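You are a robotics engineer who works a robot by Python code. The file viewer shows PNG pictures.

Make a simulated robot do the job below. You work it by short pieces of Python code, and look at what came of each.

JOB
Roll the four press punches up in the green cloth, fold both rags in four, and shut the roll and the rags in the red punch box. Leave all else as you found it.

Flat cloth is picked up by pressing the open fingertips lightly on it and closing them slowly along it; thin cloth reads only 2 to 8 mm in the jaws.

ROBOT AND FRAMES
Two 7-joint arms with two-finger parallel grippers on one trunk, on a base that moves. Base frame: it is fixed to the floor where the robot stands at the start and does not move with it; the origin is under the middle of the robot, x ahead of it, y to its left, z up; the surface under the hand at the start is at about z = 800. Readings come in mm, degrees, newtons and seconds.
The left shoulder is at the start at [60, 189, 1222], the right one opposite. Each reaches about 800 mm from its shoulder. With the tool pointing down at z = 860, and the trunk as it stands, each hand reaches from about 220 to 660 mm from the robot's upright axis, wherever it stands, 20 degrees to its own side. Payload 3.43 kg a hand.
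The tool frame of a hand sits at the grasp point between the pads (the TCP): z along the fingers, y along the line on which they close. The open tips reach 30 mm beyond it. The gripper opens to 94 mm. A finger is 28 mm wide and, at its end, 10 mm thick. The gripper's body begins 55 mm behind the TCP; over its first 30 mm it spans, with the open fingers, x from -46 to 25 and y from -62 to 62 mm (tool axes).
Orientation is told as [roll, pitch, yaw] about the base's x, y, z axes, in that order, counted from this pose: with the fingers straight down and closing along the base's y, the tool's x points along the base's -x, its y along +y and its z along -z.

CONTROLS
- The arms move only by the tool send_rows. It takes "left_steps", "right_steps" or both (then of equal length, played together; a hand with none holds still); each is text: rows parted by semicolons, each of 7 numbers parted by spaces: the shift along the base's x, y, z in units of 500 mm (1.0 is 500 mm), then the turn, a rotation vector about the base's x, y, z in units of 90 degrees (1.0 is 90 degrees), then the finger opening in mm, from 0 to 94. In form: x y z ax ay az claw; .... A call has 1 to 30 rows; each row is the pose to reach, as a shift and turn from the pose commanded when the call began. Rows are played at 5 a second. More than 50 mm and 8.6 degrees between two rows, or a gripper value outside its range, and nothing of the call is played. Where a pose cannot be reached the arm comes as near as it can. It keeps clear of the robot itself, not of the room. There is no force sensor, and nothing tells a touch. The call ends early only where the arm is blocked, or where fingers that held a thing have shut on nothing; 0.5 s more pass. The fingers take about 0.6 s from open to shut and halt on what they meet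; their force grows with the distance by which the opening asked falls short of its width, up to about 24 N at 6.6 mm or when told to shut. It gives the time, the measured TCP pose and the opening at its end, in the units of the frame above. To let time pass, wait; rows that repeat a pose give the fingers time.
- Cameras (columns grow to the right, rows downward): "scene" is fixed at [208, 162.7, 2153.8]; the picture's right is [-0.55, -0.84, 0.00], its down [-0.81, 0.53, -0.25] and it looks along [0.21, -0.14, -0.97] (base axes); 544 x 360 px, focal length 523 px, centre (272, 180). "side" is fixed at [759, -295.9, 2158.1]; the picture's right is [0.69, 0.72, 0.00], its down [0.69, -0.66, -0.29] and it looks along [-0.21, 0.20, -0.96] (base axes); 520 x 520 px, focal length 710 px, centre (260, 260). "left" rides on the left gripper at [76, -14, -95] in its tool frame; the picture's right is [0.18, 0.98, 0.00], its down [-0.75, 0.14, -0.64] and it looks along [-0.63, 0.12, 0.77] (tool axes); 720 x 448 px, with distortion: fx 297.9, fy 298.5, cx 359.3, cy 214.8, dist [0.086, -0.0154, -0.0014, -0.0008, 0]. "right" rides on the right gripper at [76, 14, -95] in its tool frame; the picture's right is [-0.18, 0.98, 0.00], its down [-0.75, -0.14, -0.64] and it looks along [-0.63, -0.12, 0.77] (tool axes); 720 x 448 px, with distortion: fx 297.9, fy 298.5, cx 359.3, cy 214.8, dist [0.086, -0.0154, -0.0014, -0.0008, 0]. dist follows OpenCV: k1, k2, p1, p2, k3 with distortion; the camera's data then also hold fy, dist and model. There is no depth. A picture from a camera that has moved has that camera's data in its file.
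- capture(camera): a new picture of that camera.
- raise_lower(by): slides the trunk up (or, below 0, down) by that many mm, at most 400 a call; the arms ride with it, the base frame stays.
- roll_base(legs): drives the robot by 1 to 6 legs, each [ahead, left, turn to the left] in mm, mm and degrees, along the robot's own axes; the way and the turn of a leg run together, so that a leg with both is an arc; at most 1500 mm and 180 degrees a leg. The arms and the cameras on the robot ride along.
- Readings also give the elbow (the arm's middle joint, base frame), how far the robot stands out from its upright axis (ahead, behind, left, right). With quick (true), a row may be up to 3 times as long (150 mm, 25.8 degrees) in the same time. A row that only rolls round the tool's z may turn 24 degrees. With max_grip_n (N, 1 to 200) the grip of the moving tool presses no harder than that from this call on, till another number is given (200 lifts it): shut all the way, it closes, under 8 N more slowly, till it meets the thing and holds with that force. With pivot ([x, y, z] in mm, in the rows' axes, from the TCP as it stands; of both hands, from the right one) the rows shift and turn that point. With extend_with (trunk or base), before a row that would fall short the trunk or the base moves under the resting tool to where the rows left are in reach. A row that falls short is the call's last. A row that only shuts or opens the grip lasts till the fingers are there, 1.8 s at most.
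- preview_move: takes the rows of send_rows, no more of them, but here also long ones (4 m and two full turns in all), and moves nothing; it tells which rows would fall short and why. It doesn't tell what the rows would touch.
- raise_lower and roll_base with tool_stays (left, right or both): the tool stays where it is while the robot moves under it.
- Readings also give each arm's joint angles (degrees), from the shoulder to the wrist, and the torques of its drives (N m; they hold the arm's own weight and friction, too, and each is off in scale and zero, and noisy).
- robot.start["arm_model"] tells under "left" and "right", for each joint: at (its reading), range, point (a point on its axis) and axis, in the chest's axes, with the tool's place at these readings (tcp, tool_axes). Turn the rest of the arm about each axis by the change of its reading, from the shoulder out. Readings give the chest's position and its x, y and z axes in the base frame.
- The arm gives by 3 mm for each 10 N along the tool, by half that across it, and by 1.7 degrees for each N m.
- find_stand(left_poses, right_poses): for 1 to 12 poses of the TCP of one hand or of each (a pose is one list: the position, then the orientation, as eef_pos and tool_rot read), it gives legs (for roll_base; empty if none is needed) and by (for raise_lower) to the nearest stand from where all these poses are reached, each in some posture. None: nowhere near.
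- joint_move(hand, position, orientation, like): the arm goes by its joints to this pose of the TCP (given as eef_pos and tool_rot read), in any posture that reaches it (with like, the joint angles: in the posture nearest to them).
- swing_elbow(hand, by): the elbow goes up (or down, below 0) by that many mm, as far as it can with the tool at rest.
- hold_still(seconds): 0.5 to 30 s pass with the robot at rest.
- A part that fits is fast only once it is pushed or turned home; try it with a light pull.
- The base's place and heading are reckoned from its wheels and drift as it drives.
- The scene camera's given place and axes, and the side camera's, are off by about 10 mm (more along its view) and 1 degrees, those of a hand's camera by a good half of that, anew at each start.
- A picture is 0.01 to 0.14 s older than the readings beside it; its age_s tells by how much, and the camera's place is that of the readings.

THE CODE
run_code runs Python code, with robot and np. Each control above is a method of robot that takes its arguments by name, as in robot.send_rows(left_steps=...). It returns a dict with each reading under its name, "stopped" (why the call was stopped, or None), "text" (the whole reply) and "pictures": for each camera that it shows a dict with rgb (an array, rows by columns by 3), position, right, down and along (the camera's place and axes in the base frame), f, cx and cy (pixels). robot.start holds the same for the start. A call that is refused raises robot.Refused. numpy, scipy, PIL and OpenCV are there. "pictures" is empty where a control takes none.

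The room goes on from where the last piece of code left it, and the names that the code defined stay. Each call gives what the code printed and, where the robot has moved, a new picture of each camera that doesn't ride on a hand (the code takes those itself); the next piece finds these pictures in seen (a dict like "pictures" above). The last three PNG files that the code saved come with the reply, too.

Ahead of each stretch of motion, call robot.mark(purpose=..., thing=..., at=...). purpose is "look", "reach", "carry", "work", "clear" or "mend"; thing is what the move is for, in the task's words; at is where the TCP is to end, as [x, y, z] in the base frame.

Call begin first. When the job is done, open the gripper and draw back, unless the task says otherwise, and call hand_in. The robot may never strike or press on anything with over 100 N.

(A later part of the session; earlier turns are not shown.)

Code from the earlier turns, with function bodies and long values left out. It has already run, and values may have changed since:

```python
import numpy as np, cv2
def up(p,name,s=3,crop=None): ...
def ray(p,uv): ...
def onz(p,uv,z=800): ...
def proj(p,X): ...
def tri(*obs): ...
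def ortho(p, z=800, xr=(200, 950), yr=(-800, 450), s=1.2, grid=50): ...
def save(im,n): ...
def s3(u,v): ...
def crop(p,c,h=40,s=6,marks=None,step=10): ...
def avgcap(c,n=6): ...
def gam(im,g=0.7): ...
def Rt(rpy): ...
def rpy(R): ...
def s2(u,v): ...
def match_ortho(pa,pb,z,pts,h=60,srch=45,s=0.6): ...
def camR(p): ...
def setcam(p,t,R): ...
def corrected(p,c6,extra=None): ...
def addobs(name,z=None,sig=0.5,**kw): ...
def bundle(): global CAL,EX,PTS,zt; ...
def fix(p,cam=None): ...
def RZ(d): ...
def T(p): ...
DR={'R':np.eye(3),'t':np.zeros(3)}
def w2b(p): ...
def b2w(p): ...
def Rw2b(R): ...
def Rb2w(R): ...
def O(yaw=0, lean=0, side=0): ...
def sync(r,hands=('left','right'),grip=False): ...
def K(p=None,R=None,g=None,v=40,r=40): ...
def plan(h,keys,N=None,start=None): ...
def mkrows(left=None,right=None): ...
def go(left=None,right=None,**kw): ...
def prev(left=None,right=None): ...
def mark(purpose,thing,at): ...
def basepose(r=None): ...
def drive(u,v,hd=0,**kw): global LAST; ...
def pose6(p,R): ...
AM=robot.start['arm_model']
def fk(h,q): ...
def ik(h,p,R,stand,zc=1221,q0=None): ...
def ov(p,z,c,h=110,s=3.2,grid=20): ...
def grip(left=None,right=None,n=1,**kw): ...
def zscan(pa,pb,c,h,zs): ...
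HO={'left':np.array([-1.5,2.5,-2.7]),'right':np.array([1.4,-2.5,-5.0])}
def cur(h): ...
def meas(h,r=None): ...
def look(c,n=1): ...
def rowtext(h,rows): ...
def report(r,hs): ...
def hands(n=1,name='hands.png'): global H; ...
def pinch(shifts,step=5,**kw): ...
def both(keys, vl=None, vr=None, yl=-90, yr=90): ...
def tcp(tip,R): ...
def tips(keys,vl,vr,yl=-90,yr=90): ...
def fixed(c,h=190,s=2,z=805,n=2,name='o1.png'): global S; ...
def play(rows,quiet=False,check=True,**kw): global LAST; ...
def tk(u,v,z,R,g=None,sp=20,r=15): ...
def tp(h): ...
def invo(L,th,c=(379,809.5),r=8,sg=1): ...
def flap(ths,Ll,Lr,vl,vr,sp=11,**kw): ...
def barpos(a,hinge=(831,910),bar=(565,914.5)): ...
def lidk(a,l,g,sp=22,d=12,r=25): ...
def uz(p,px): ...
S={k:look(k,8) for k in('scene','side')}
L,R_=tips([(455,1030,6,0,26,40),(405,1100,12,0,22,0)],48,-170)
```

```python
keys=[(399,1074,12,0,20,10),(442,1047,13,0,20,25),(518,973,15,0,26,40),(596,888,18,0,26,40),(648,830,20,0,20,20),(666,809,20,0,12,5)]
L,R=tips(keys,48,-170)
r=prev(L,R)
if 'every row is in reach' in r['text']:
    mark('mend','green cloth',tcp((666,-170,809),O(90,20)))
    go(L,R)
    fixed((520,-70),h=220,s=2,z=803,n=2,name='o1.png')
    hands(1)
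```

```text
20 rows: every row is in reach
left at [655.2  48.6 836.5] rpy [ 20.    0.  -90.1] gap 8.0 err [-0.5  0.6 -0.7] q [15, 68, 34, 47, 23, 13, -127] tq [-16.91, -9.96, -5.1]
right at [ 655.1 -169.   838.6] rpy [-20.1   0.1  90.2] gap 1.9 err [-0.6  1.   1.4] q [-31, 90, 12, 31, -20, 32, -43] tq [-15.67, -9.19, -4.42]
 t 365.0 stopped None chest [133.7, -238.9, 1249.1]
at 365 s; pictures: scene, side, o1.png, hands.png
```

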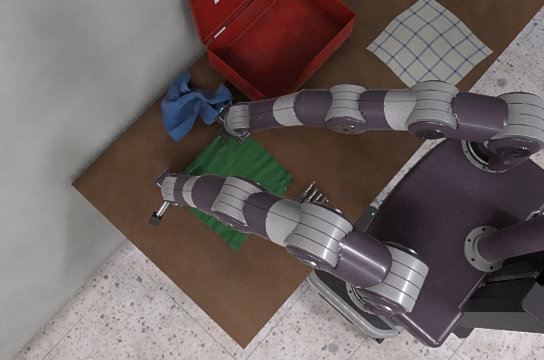

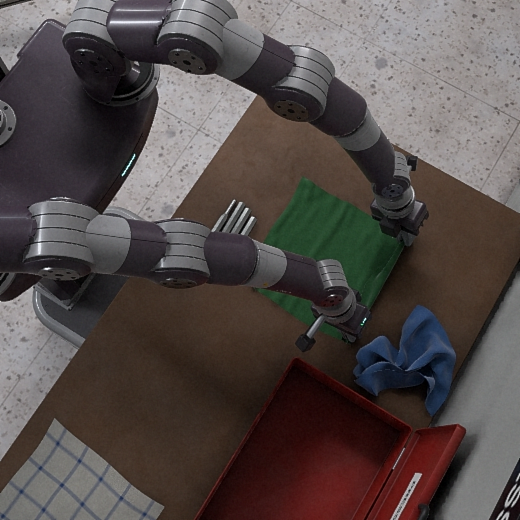

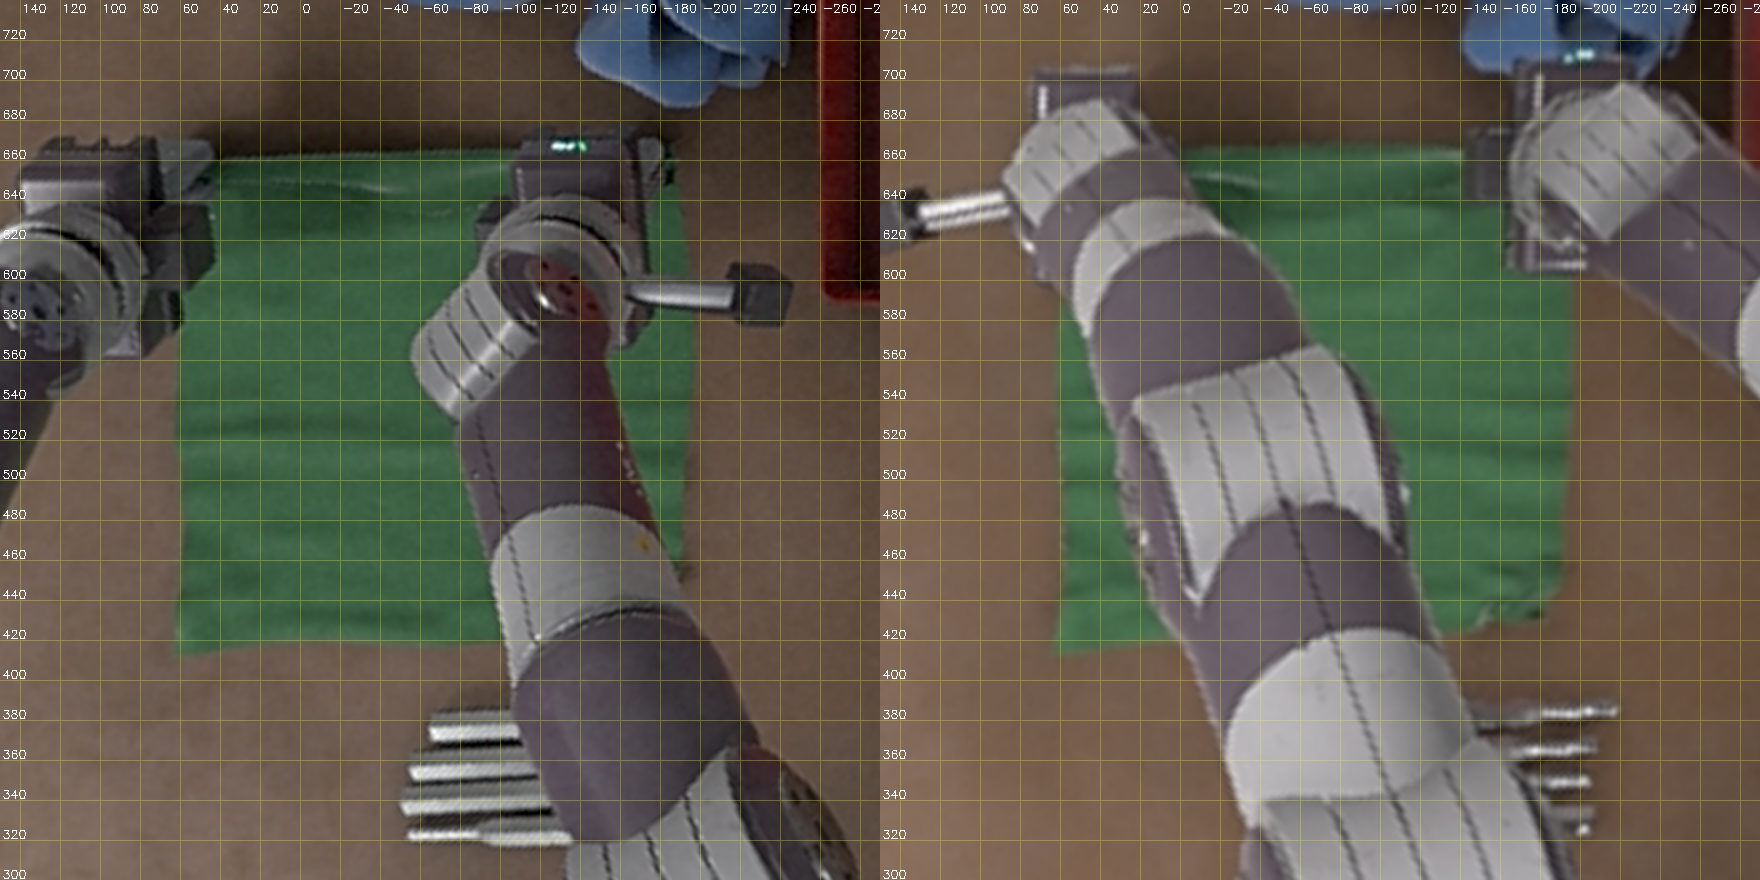

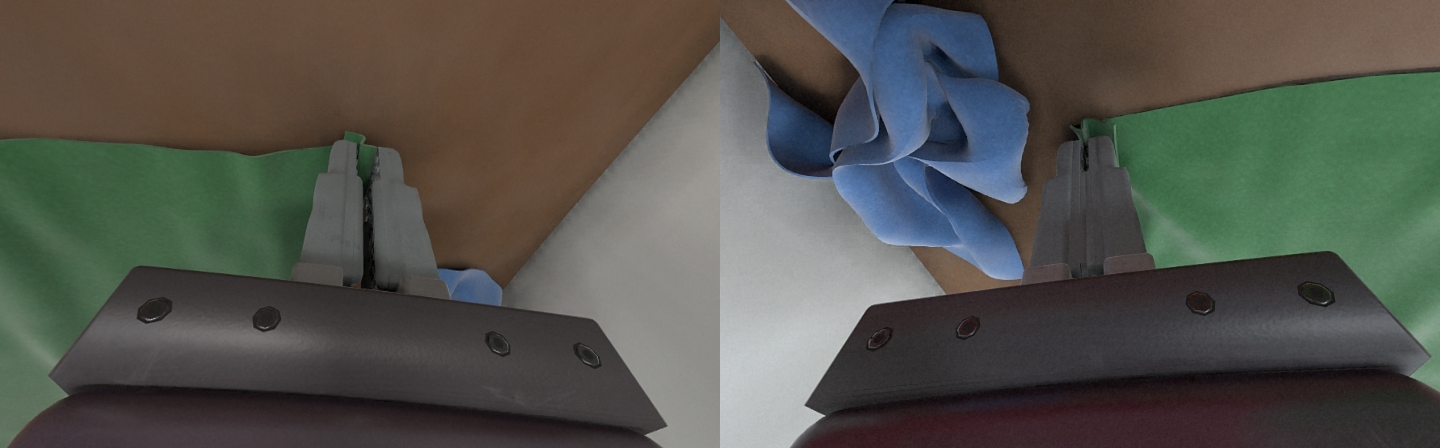

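```python
st=(72.5,-260.2,0)
for h,y in(('left',-90),('right',90)):
    for p in[(355,-125,832),(355,-125,900),(520,-62,834),(520,-62,860),(385,-200,832),(540,-130,834)]:
        print(h,p,ik(h,p,O(y),st,1249))
print(np.array(AM['left']['range']).tolist())
```

```text
left (355, -125, 832) (0.2, array([-13.,  48.,  47., 101.,  -0., -16., -76.]))
left (355, -125, 900) (0.0, array([-13.,  32.,  48., 111.,  -0., -11., -76.]))
left (520, -62, 834) (0.0, array([  2.,  52.,  47.,  64.,   0.,  17., -92.]))
left (520, -62, 860) (0.0, array([  2.,  56.,  29.,  82.,   0.,  13., -92.]))
left (385, -200, 832) (0.0, array([-27.,  50.,  44.,  93.,  -1.,  -6., -63.]))
left (540, -130, 834) (0.0, array([ -8.,  55.,  46.,  57.,   0.,  22., -82.]))
right (355, -125, 832) (0.0, array([-55.,  70.,  11.,  89.,   0.,  11., -35.]))
right (355, -125, 900) (0.0, array([-55.,  40.,  48.,  70.,   0.,  22., -35.]))
right (520, -62, 834) (0.8, array([-45., 103., -12.,  37.,   0.,  52., -45.]))
right (520, -62, 860) (0.0, array([-45.,  91.,   0.,  37.,   0.,  51., -45.]))
right (385, -200, 832) (0.0, array([-45.,  71.,   5., 102.,   0.,   2., -46.]))
right (540, -130, 834) (0.0, array([-38.,  89.,  -1.,  52.,   0.,  40., -52.]))
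[[-129.0, 129.0], [-18.0, 155.0], [-26.0, 95.0], [2.0, 147.0], [-164.0, 164.0], [-115.0, 55.0], [-172.0, 172.0]]
at 365 s; pictures: none, as the robot has not moved
```

```python
mark('clear','green cloth',tcp((668,48,850),O(-90,20)))
L,R=tips([(666.5,809.5,20,20,3,0),(668,822,20,24,10,5),(655,860,18,26,20,20)],48,-170)
L+= [K((480,-30,915),O(-90,5),70,35,50),K((358,-122,905),O(-90),94,30,10)]
R+= [K((540,-215,915),O(90,8),28,35,50),K((425,-255,910),O(90),28,30,10)]
r=prev(L,R)
if 'every row is in reach' in r['text']:
    rows=mkrows(L,R)
    n=7
    play({h:rows[h][:n] for h in rows},quiet=True) if False else None
    mark('reach','press punches',(358,-122,905))
    play(rows)
    fixed((480,-70),h=220,s=2,z=803,n=2,name='o1.png')
    hands(2)
```

```text
16 rows: every row is in reach
left at [ 357.1 -121.5  905. ] rpy [  0.4   0.  -89.7] gap 92.2 err [-0.9  0.5  0. ] q [-12, 12, 75, 93, 16, -1, -93] tq [-8.83, -6.87, -1.94]
right at [ 424.2 -255.1  911.2] rpy [ 0.   0.  90.1] gap 27.8 err [-0.8 -0.1  1.2] q [-33, 38, 41, 89, 0, 12, -57] tq [-11.8, -7.44, -1.97]
 t 369.1 stopped None chest [132.5, -240.1, 1249.1]
at 369 s; pictures: scene, side, o1.png, hands.png
```

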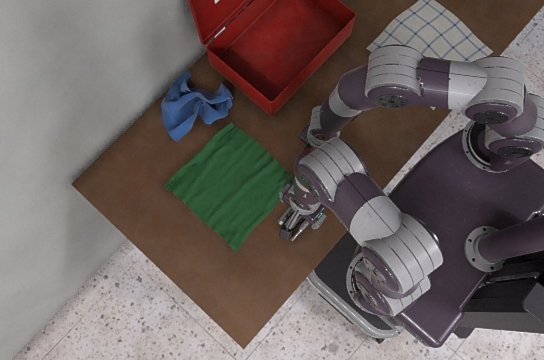

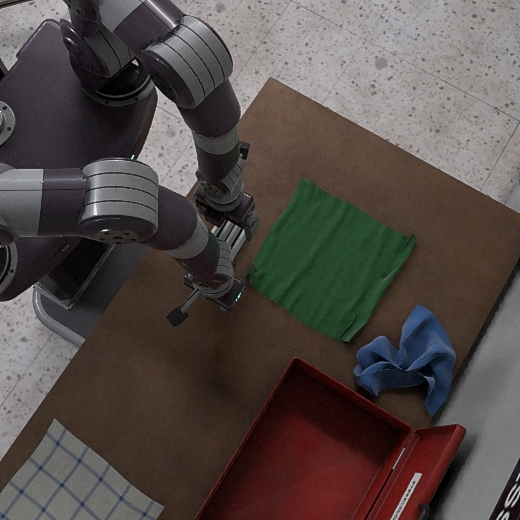

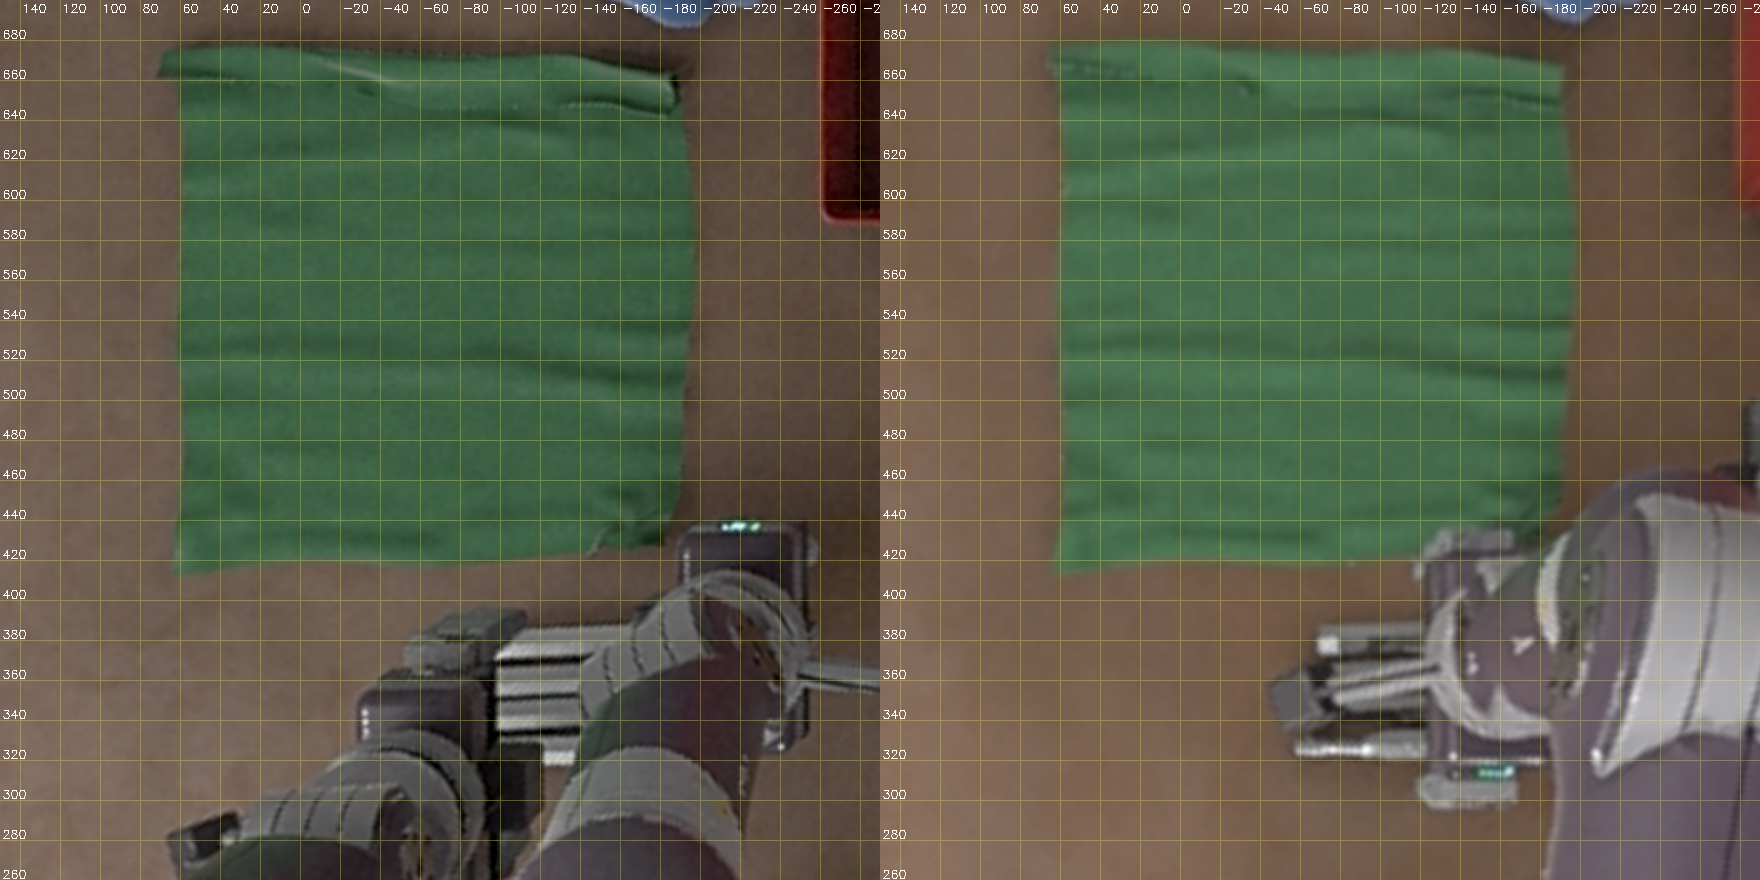

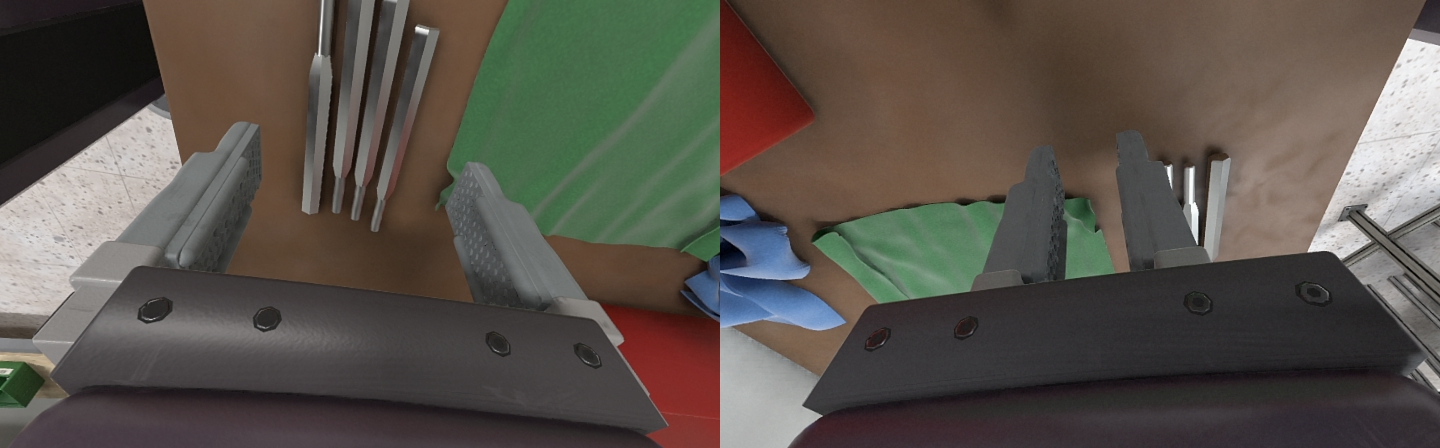

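```python
a=ortho(H['left'],808,(290,470),(-240,-20),4,20)
b=ortho(H['right'],808,(290,470),(-240,-20),4,20)
save(gam(np.hstack([a,b]),.8),'o1.png')
save(np.hstack([gam(crop(H['left'],(370,120),(90,120),4),.8),gam(crop(H['right'],(460,190),(90,120),4),.8)]),'c.png')
```

```text
at 369 s; pictures: o1.png, c.png
```

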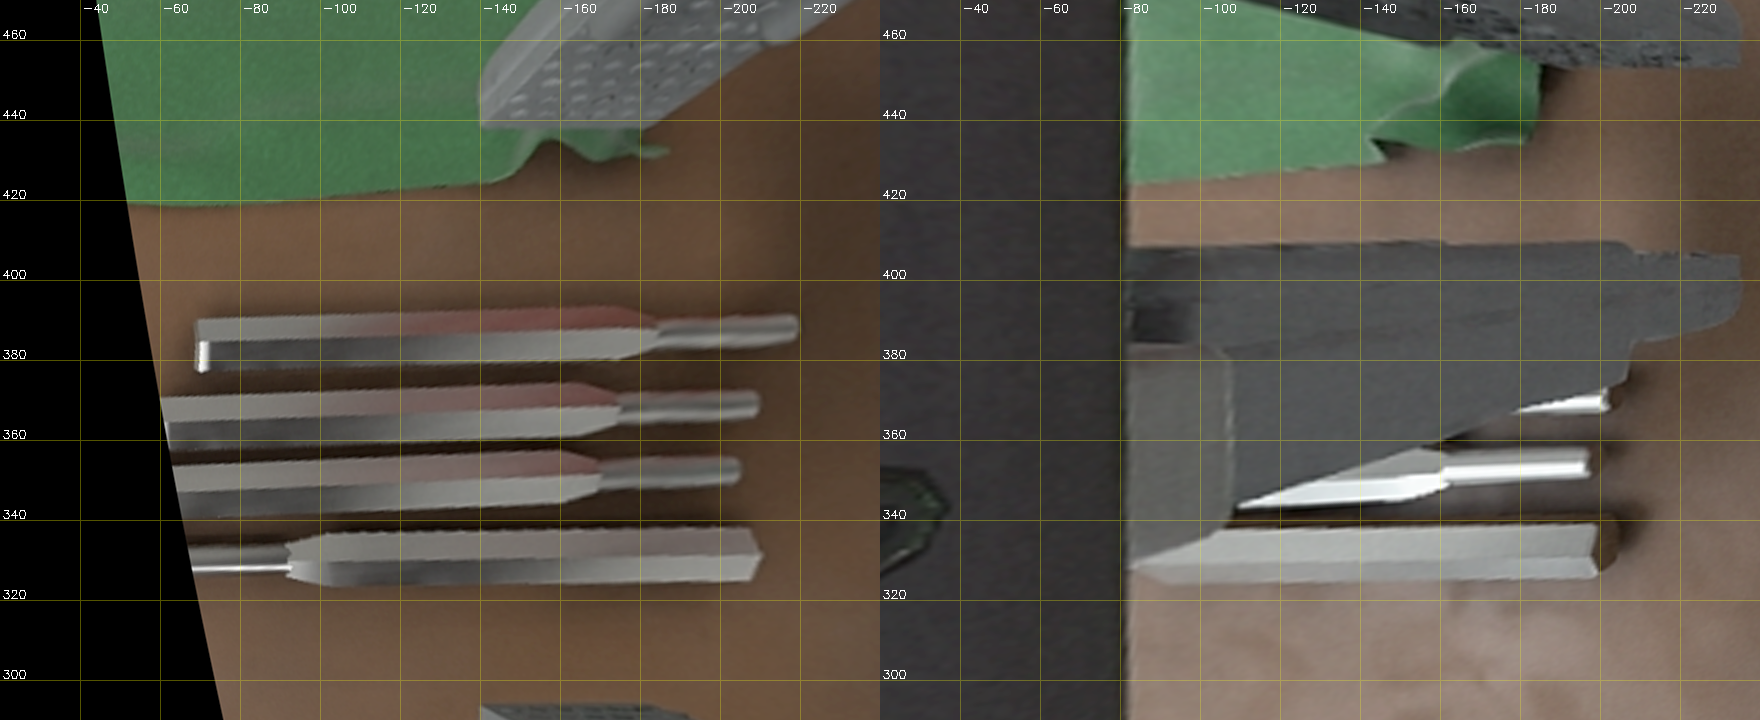

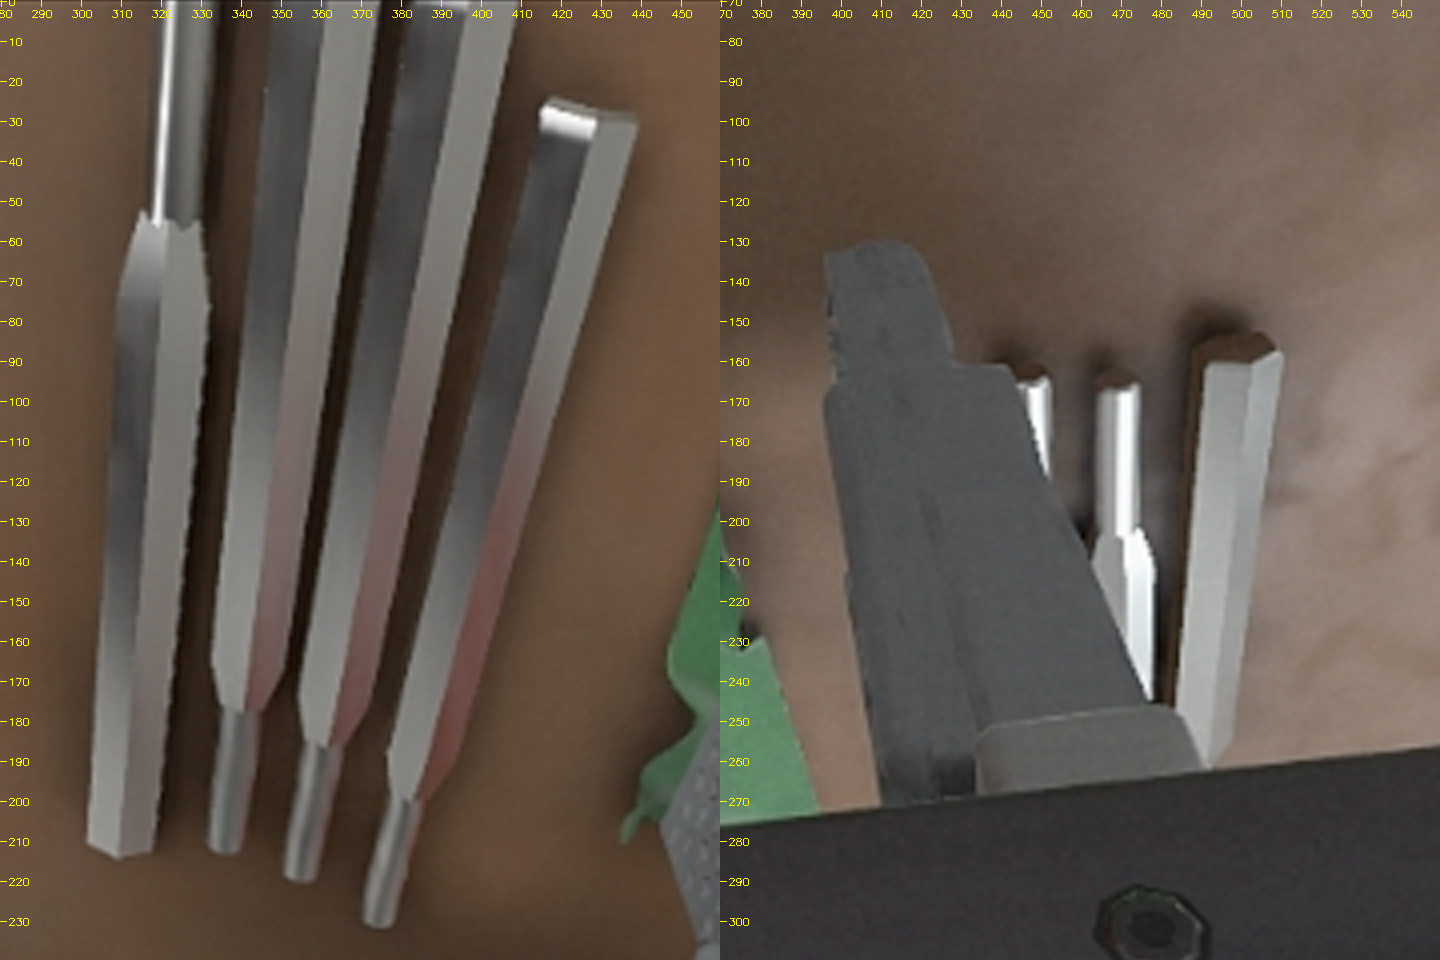

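```python
Rg=O(-89)
mark('reach','press punches',(358.5,-127,833))
go(left=[K((359,-126,860),Rg,88,22,10),K((359,-127,833.5),Rg,86,12,5)],quiet=True)
p,R_,g=cur('left')
rows=[(p+np.array([0,0,-0.05*i]),Rg,g) for i,g in enumerate([74,68,64,60,56,52,49,49])]
play({'left':rows})
hands(1)
```

```text
left at [ 358.4 -126.4  832.1] rpy [  0.   -0.2 -88.9] gap 53.1 err [-0.6  0.6 -1. ] q [-13, 22, 91, 67, 13, 1, -89] tq [-9.96, -6.72, -2.12]
 t 378.5 stopped None chest [132.9, -240.0, 1249.1]
at 379 s; pictures: scene, side, hands.png
```

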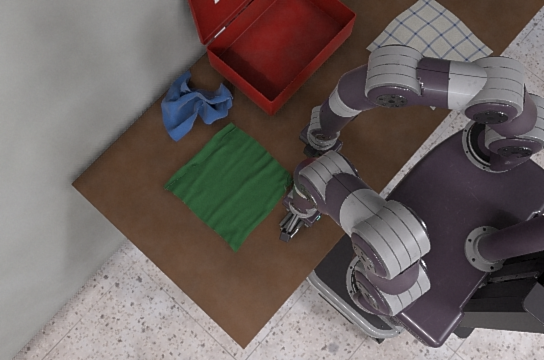

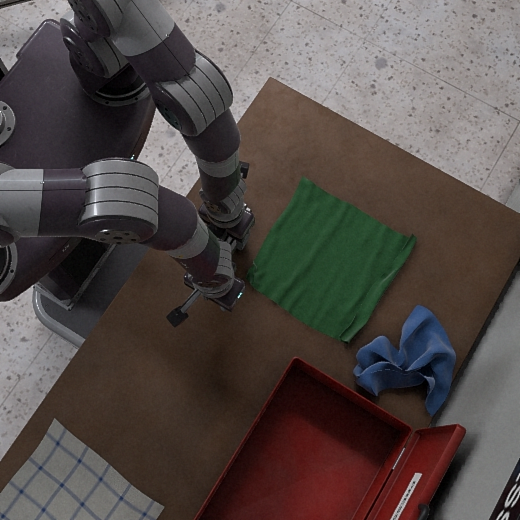

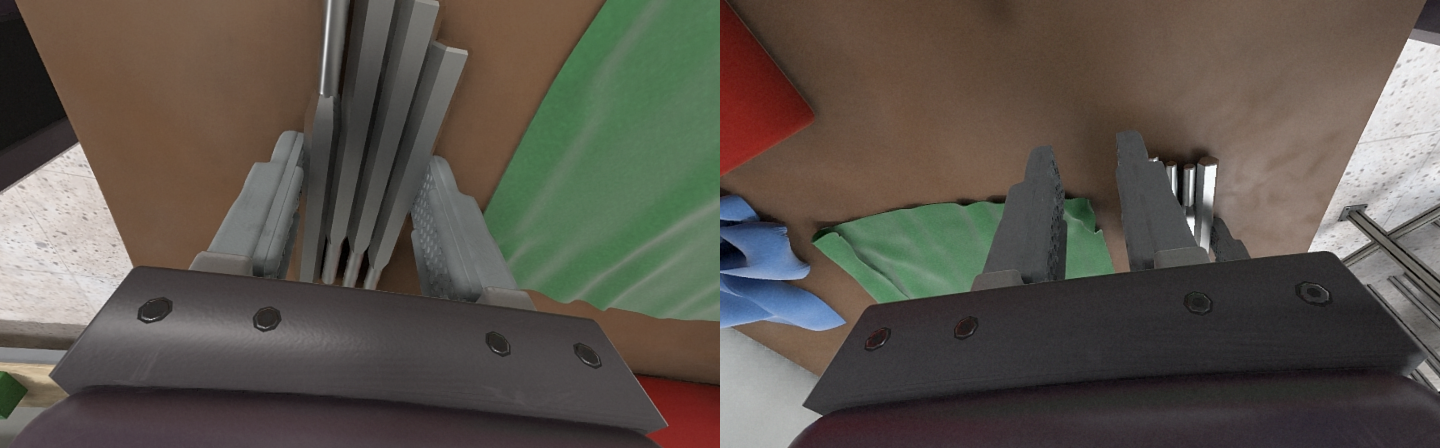

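```python
save(np.hstack([gam(crop(H['left'],(370,145),(120,145),3),.8),gam(crop(H['right'],(470,190),(60,72.5),6),.8)[:870]]),'c.png')
```

```text
at 379 s; pictures: c.png
```

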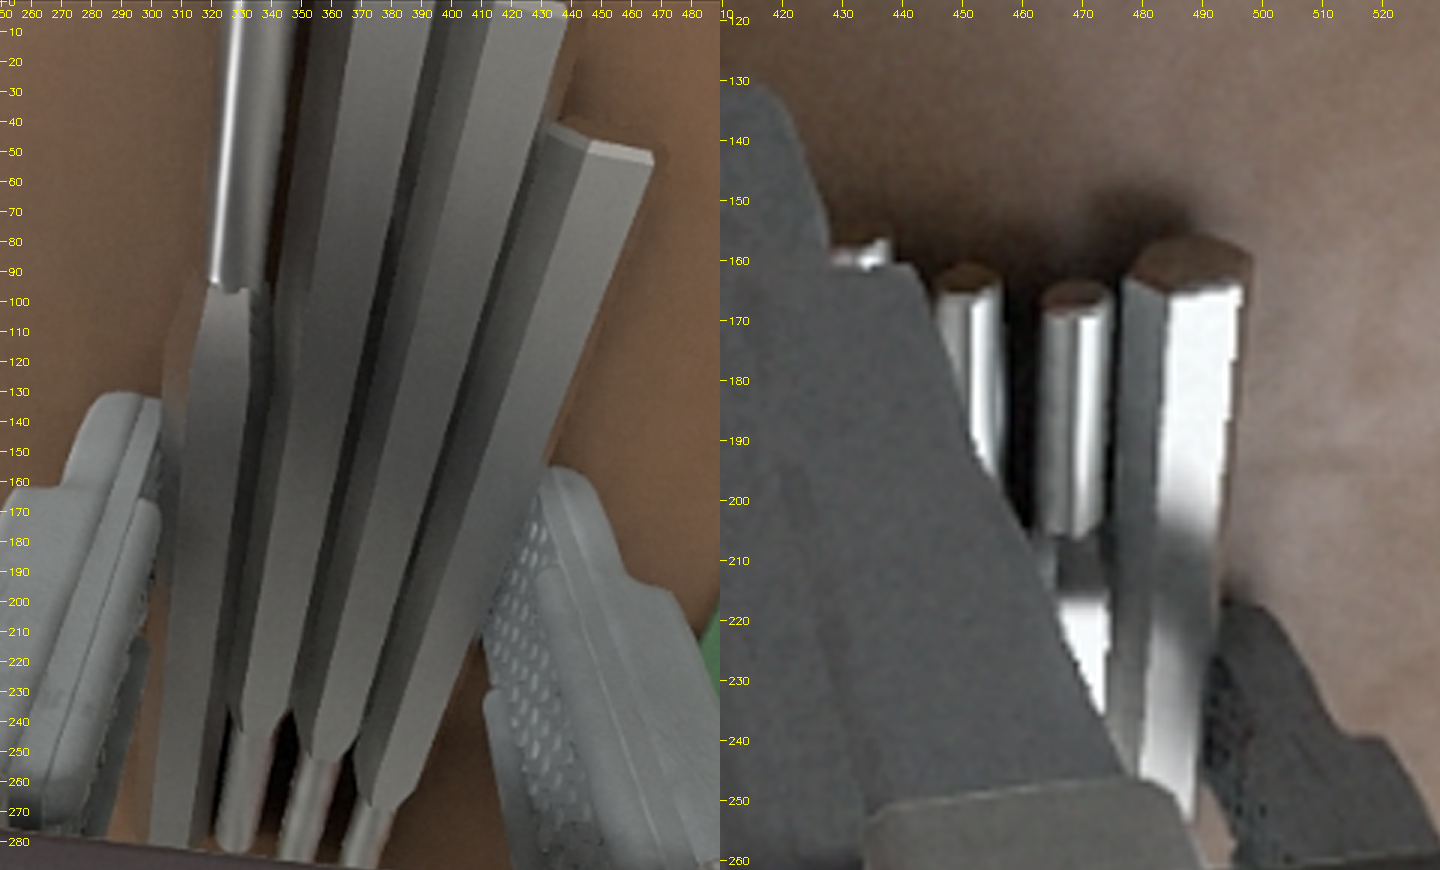

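```python
mark('carry','press punches',(521,-55,835))
go(left=[K((362,-125,847),Rg,49,6,5)])
hands(1)
```

```text
left at [ 361.4 -124.5  845.4] rpy [  0.   -0.2 -89. ] gap 53.1 err [-0.6  0.5 -1.6] q [-13, 20, 88, 72, 12, 1, -88] tq [-9.55, -7.7, -2.07]
 t 379.8 stopped None chest [132.9, -240.0, 1249.2]
at 380 s; pictures: scene, side, hands.png
```

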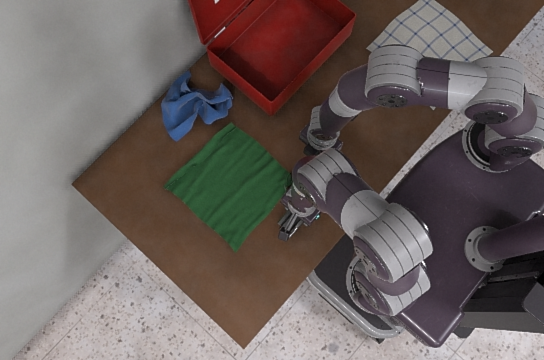

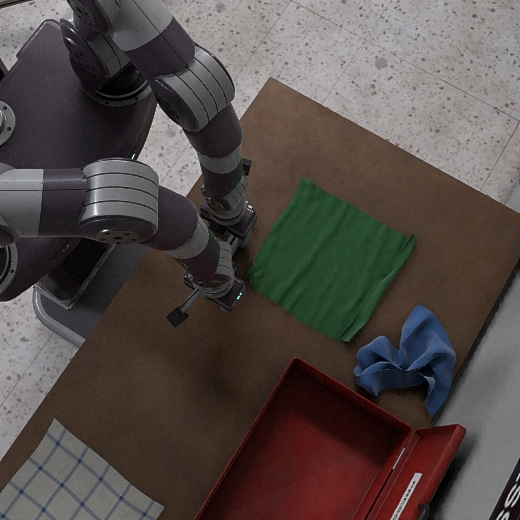

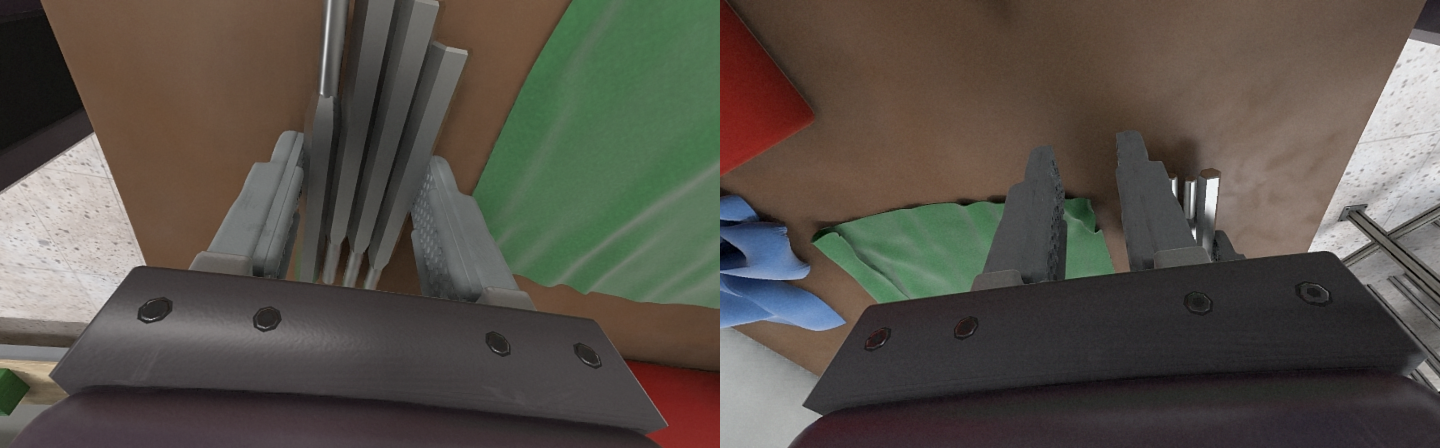

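```python
Rp=O(-90)
go(left=[K((385,-70,856),Rg,49,16,25),K((505,-55,854),Rp,49,22,20),K((521,-55,846),Rp,49,12,6),K((521,-55,835.3),Rp,49,6,3)])
hands(1)
```

```text
left at [520.3 -54.2 833. ] rpy [  0.1   0.1 -90. ] gap 53.1 err [-0.7  0.8 -2.3] q [3, 52, 49, 62, -1, 16, -92] tq [-16.11, -9.12, -3.28]
 t 382.9 stopped None chest [133.8, -239.4, 1253.1]
at 383 s; pictures: scene, side, hands.png
```

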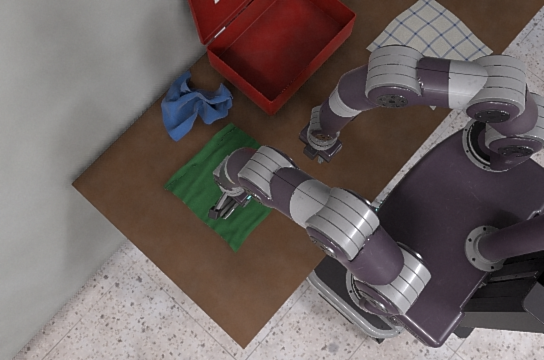

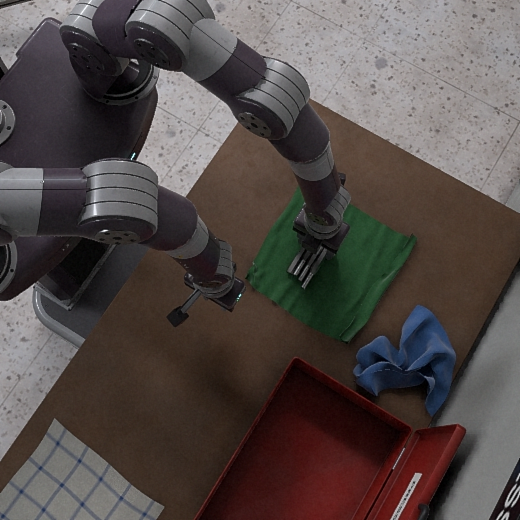

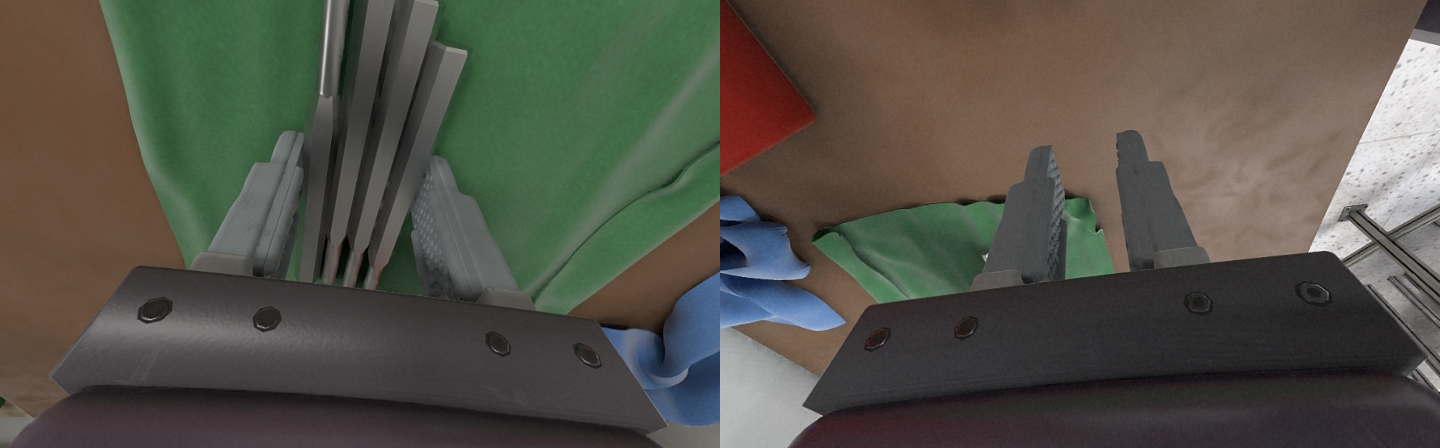

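```python
mark('clear','press punches',(521,-55,865))
go(left=[K((521,-55,835),Rp,57,3,0),K((521,-55,838),Rp,61,3,0)],quiet=True)
mark('reach','green cloth',(436,44,880))
L=[K((521,-53,868),Rp,61,18,12),K((470,15,888),O(-120),40,25,25),K((436,44,880),O(-135),30,15,5)]
R=[K((430,-230,905),O(100),28,20,20),K((452,-170,885),O(135),30,15,5)]
r=prev(L,R)
go(L,R)
hands(2)
a=ortho(H['left'],803,(390,580),(-60,110),4,20)
b=ortho(H['right'],803,(390,580),(-240,-70),4,20)
save(gam(np.hstack([a,b]),.8),'c.png')
fixed((540,-65),h=170,s=2.5,z=808,n=2,name='o1.png')
```

```text
10 rows: every row is in reach
left at [435.5  45.3 879.2] rpy [   0.    -0.2 -134.7] gap 31.0 err [-0.5  1.3 -0.8] q [21, 34, 58, 79, 0, 9, -156] tq [-11.83, -7.75, -2.3]
right at [ 451.3 -169.7  885.7] rpy [ -0.1   0.  134.9] gap 31.0 err [-0.7  0.3  0.7] q [-41, 52, 35, 70, 0, 22, -94] tq [-13.7, -8.33, -3.24]
 t 386.7 stopped None chest [132.7, -239.1, 1253.1]
at 387 s; pictures: scene, side, hands.png, c.png, o1.png
```

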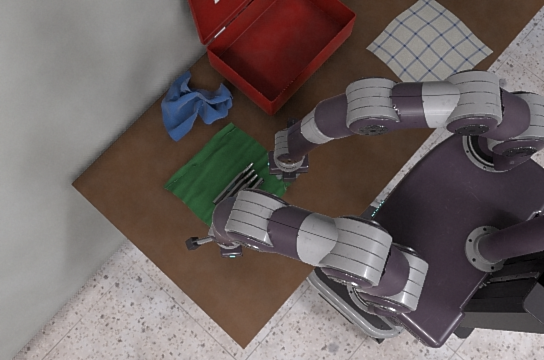

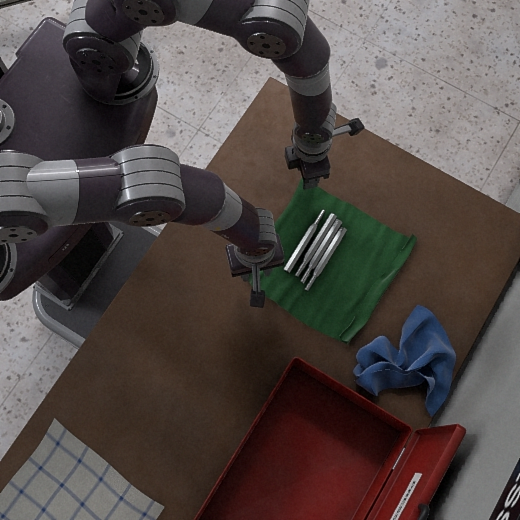

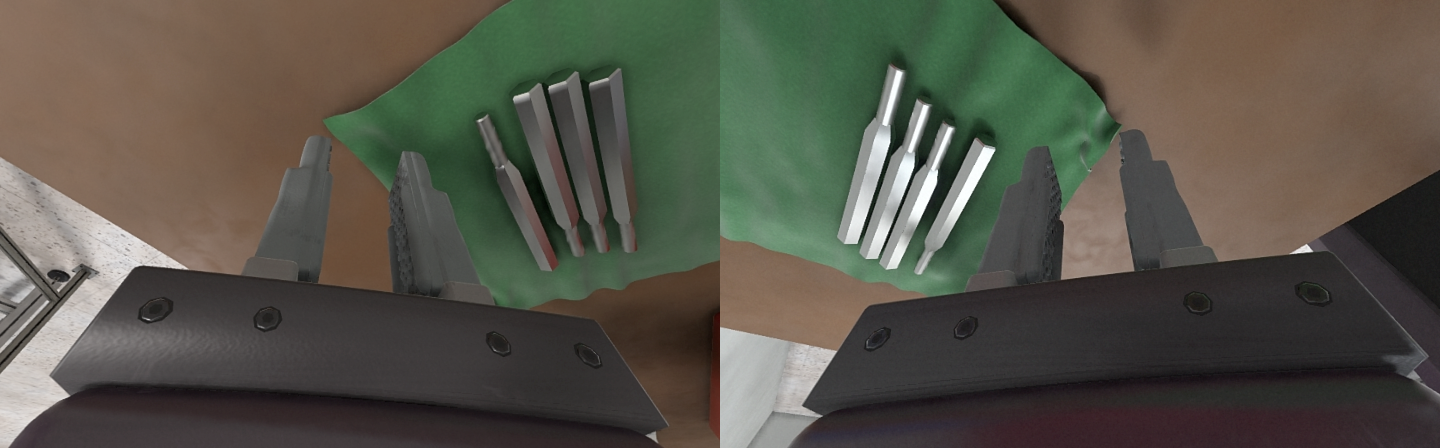

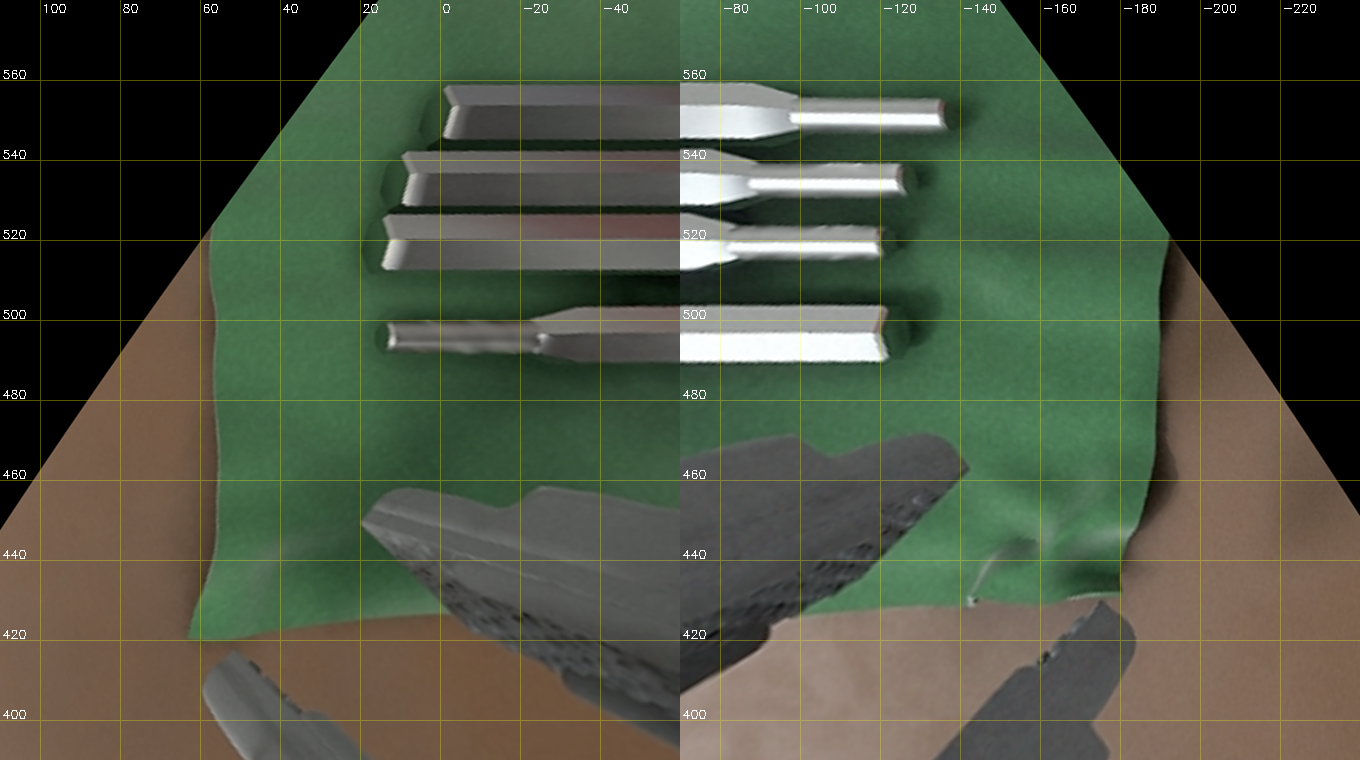

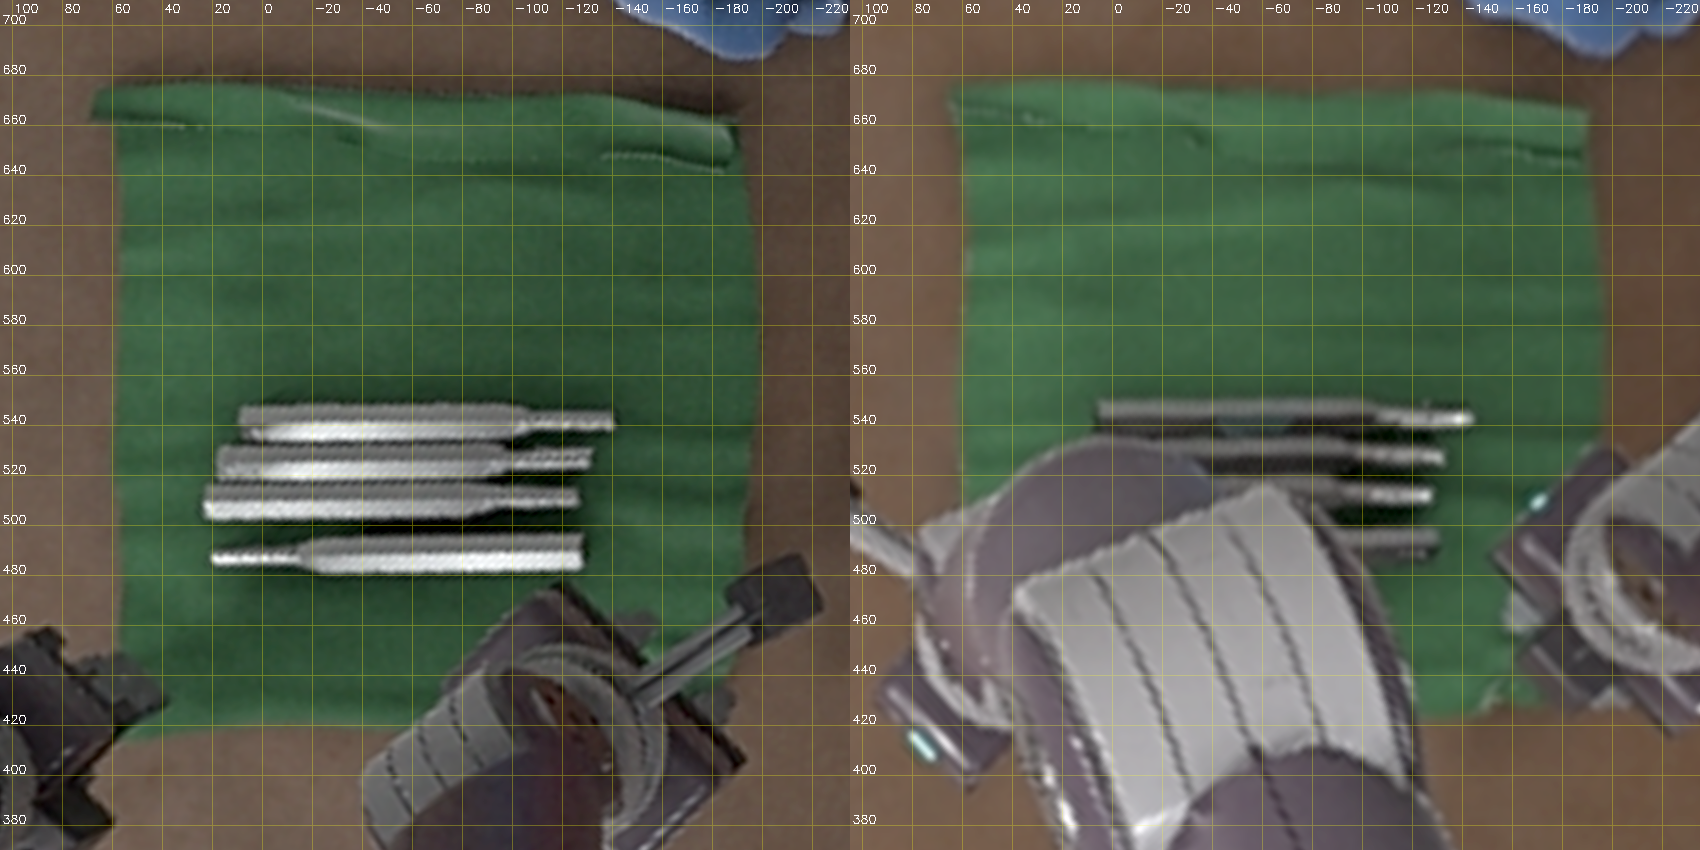

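```python
save(np.hstack([gam(crop(H['left'],(365,135),(70,70),6),.75),gam(crop(H['right'],(370,135),(70,70),6),.75)]),'c.png')
```

```text
at 387 s; pictures: c.png
```

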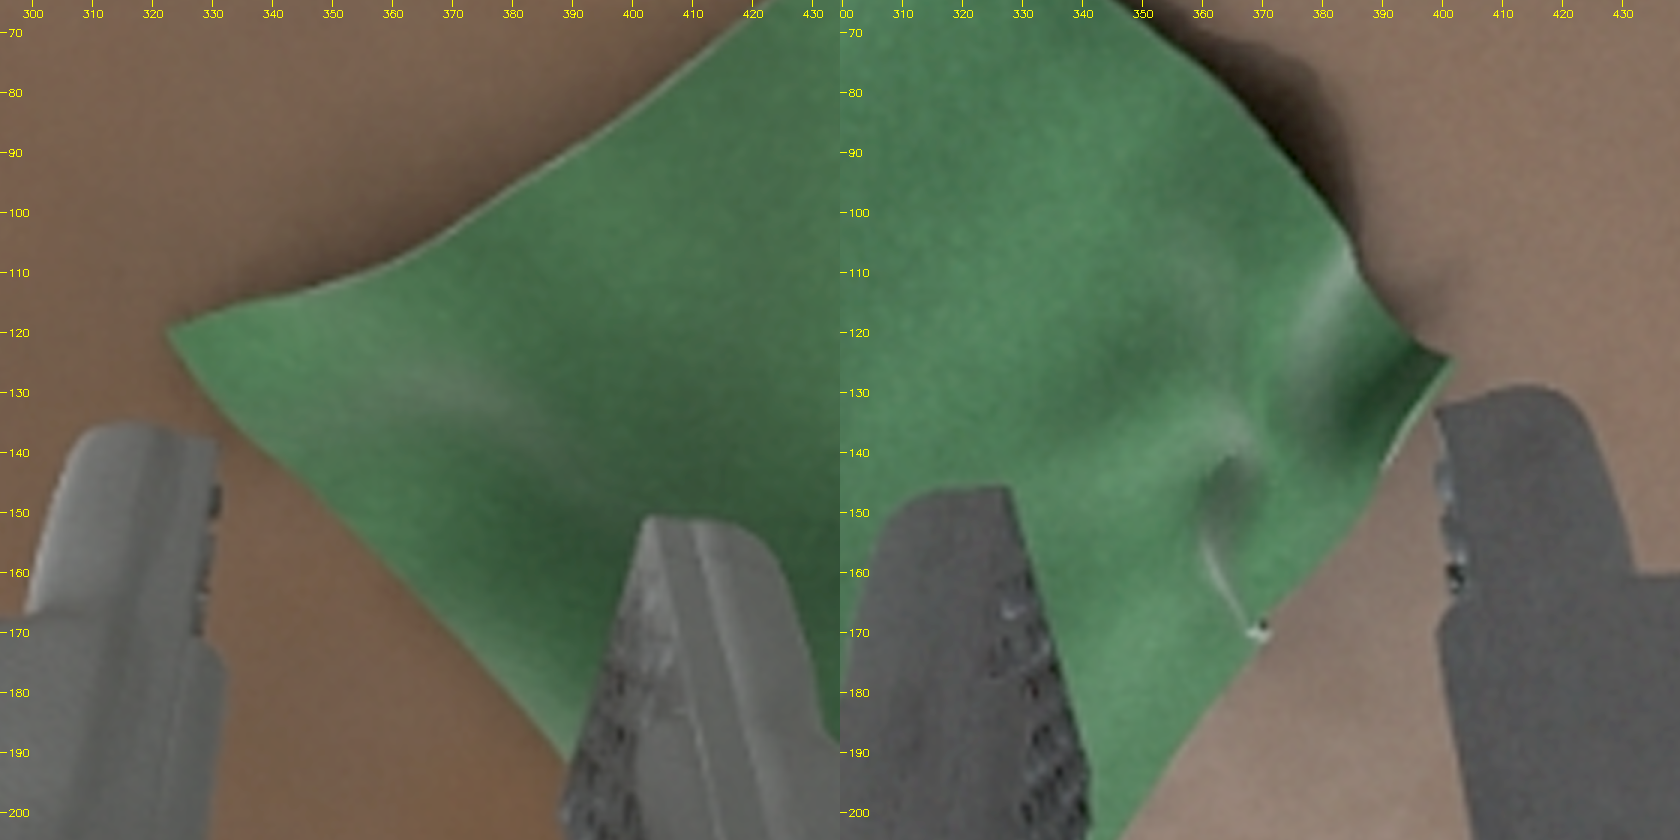

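```python
mark('reach','green cloth',(440,42,829.6))
go([K((440,42,845),O(-135),29,18,6),K((440,42,829.8),O(-135),29,7,3)],[K((444,-166,845),O(135),29,18,6),K((444,-166,829.3),O(135),29,7,3)])
pinch({'left':(8,-8,0),'right':(8,8,0)})
hands(1)
```

```text
left at [440.   42.8 832.5] rpy [  -0.1   -0.1 -134.9] gap 28.2 err [0.  0.8 2.7] q [20, 45, 57, 71, -1, 7, -154] tq [-9.94, -5.81, -1.61]
right at [ 443.3 -165.8  831.1] rpy [ -0.1   0.  134.9] gap 28.2 err [-0.7  0.2  1.8] q [-42, 62, 34, 63, 0, 20, -93] tq [-13.05, -6.64, -1.68]
 t 388.4 stopped None chest [131.9, -239.8, 1253.4]
left at [447.2  35.1 832.3] rpy [   0.2    0.  -135. ] gap 1.9 err [-0.8  1.1  2.5] q [19, 46, 56, 71, 1, 7, -155] tq [-9.54, -5.24, -1.74]
right at [ 451.2 -157.8  831.2] rpy [  0.2   0.  134.9] gap 2.6 err [-0.8  0.2  1.9] q [-42, 64, 33, 61, 0, 22, -93] tq [-13.6, -7.6, -3.01]
 t 390.5 stopped None chest [131.6, -239.8, 1253.2]
at 391 s; pictures: scene, side, hands.png
```

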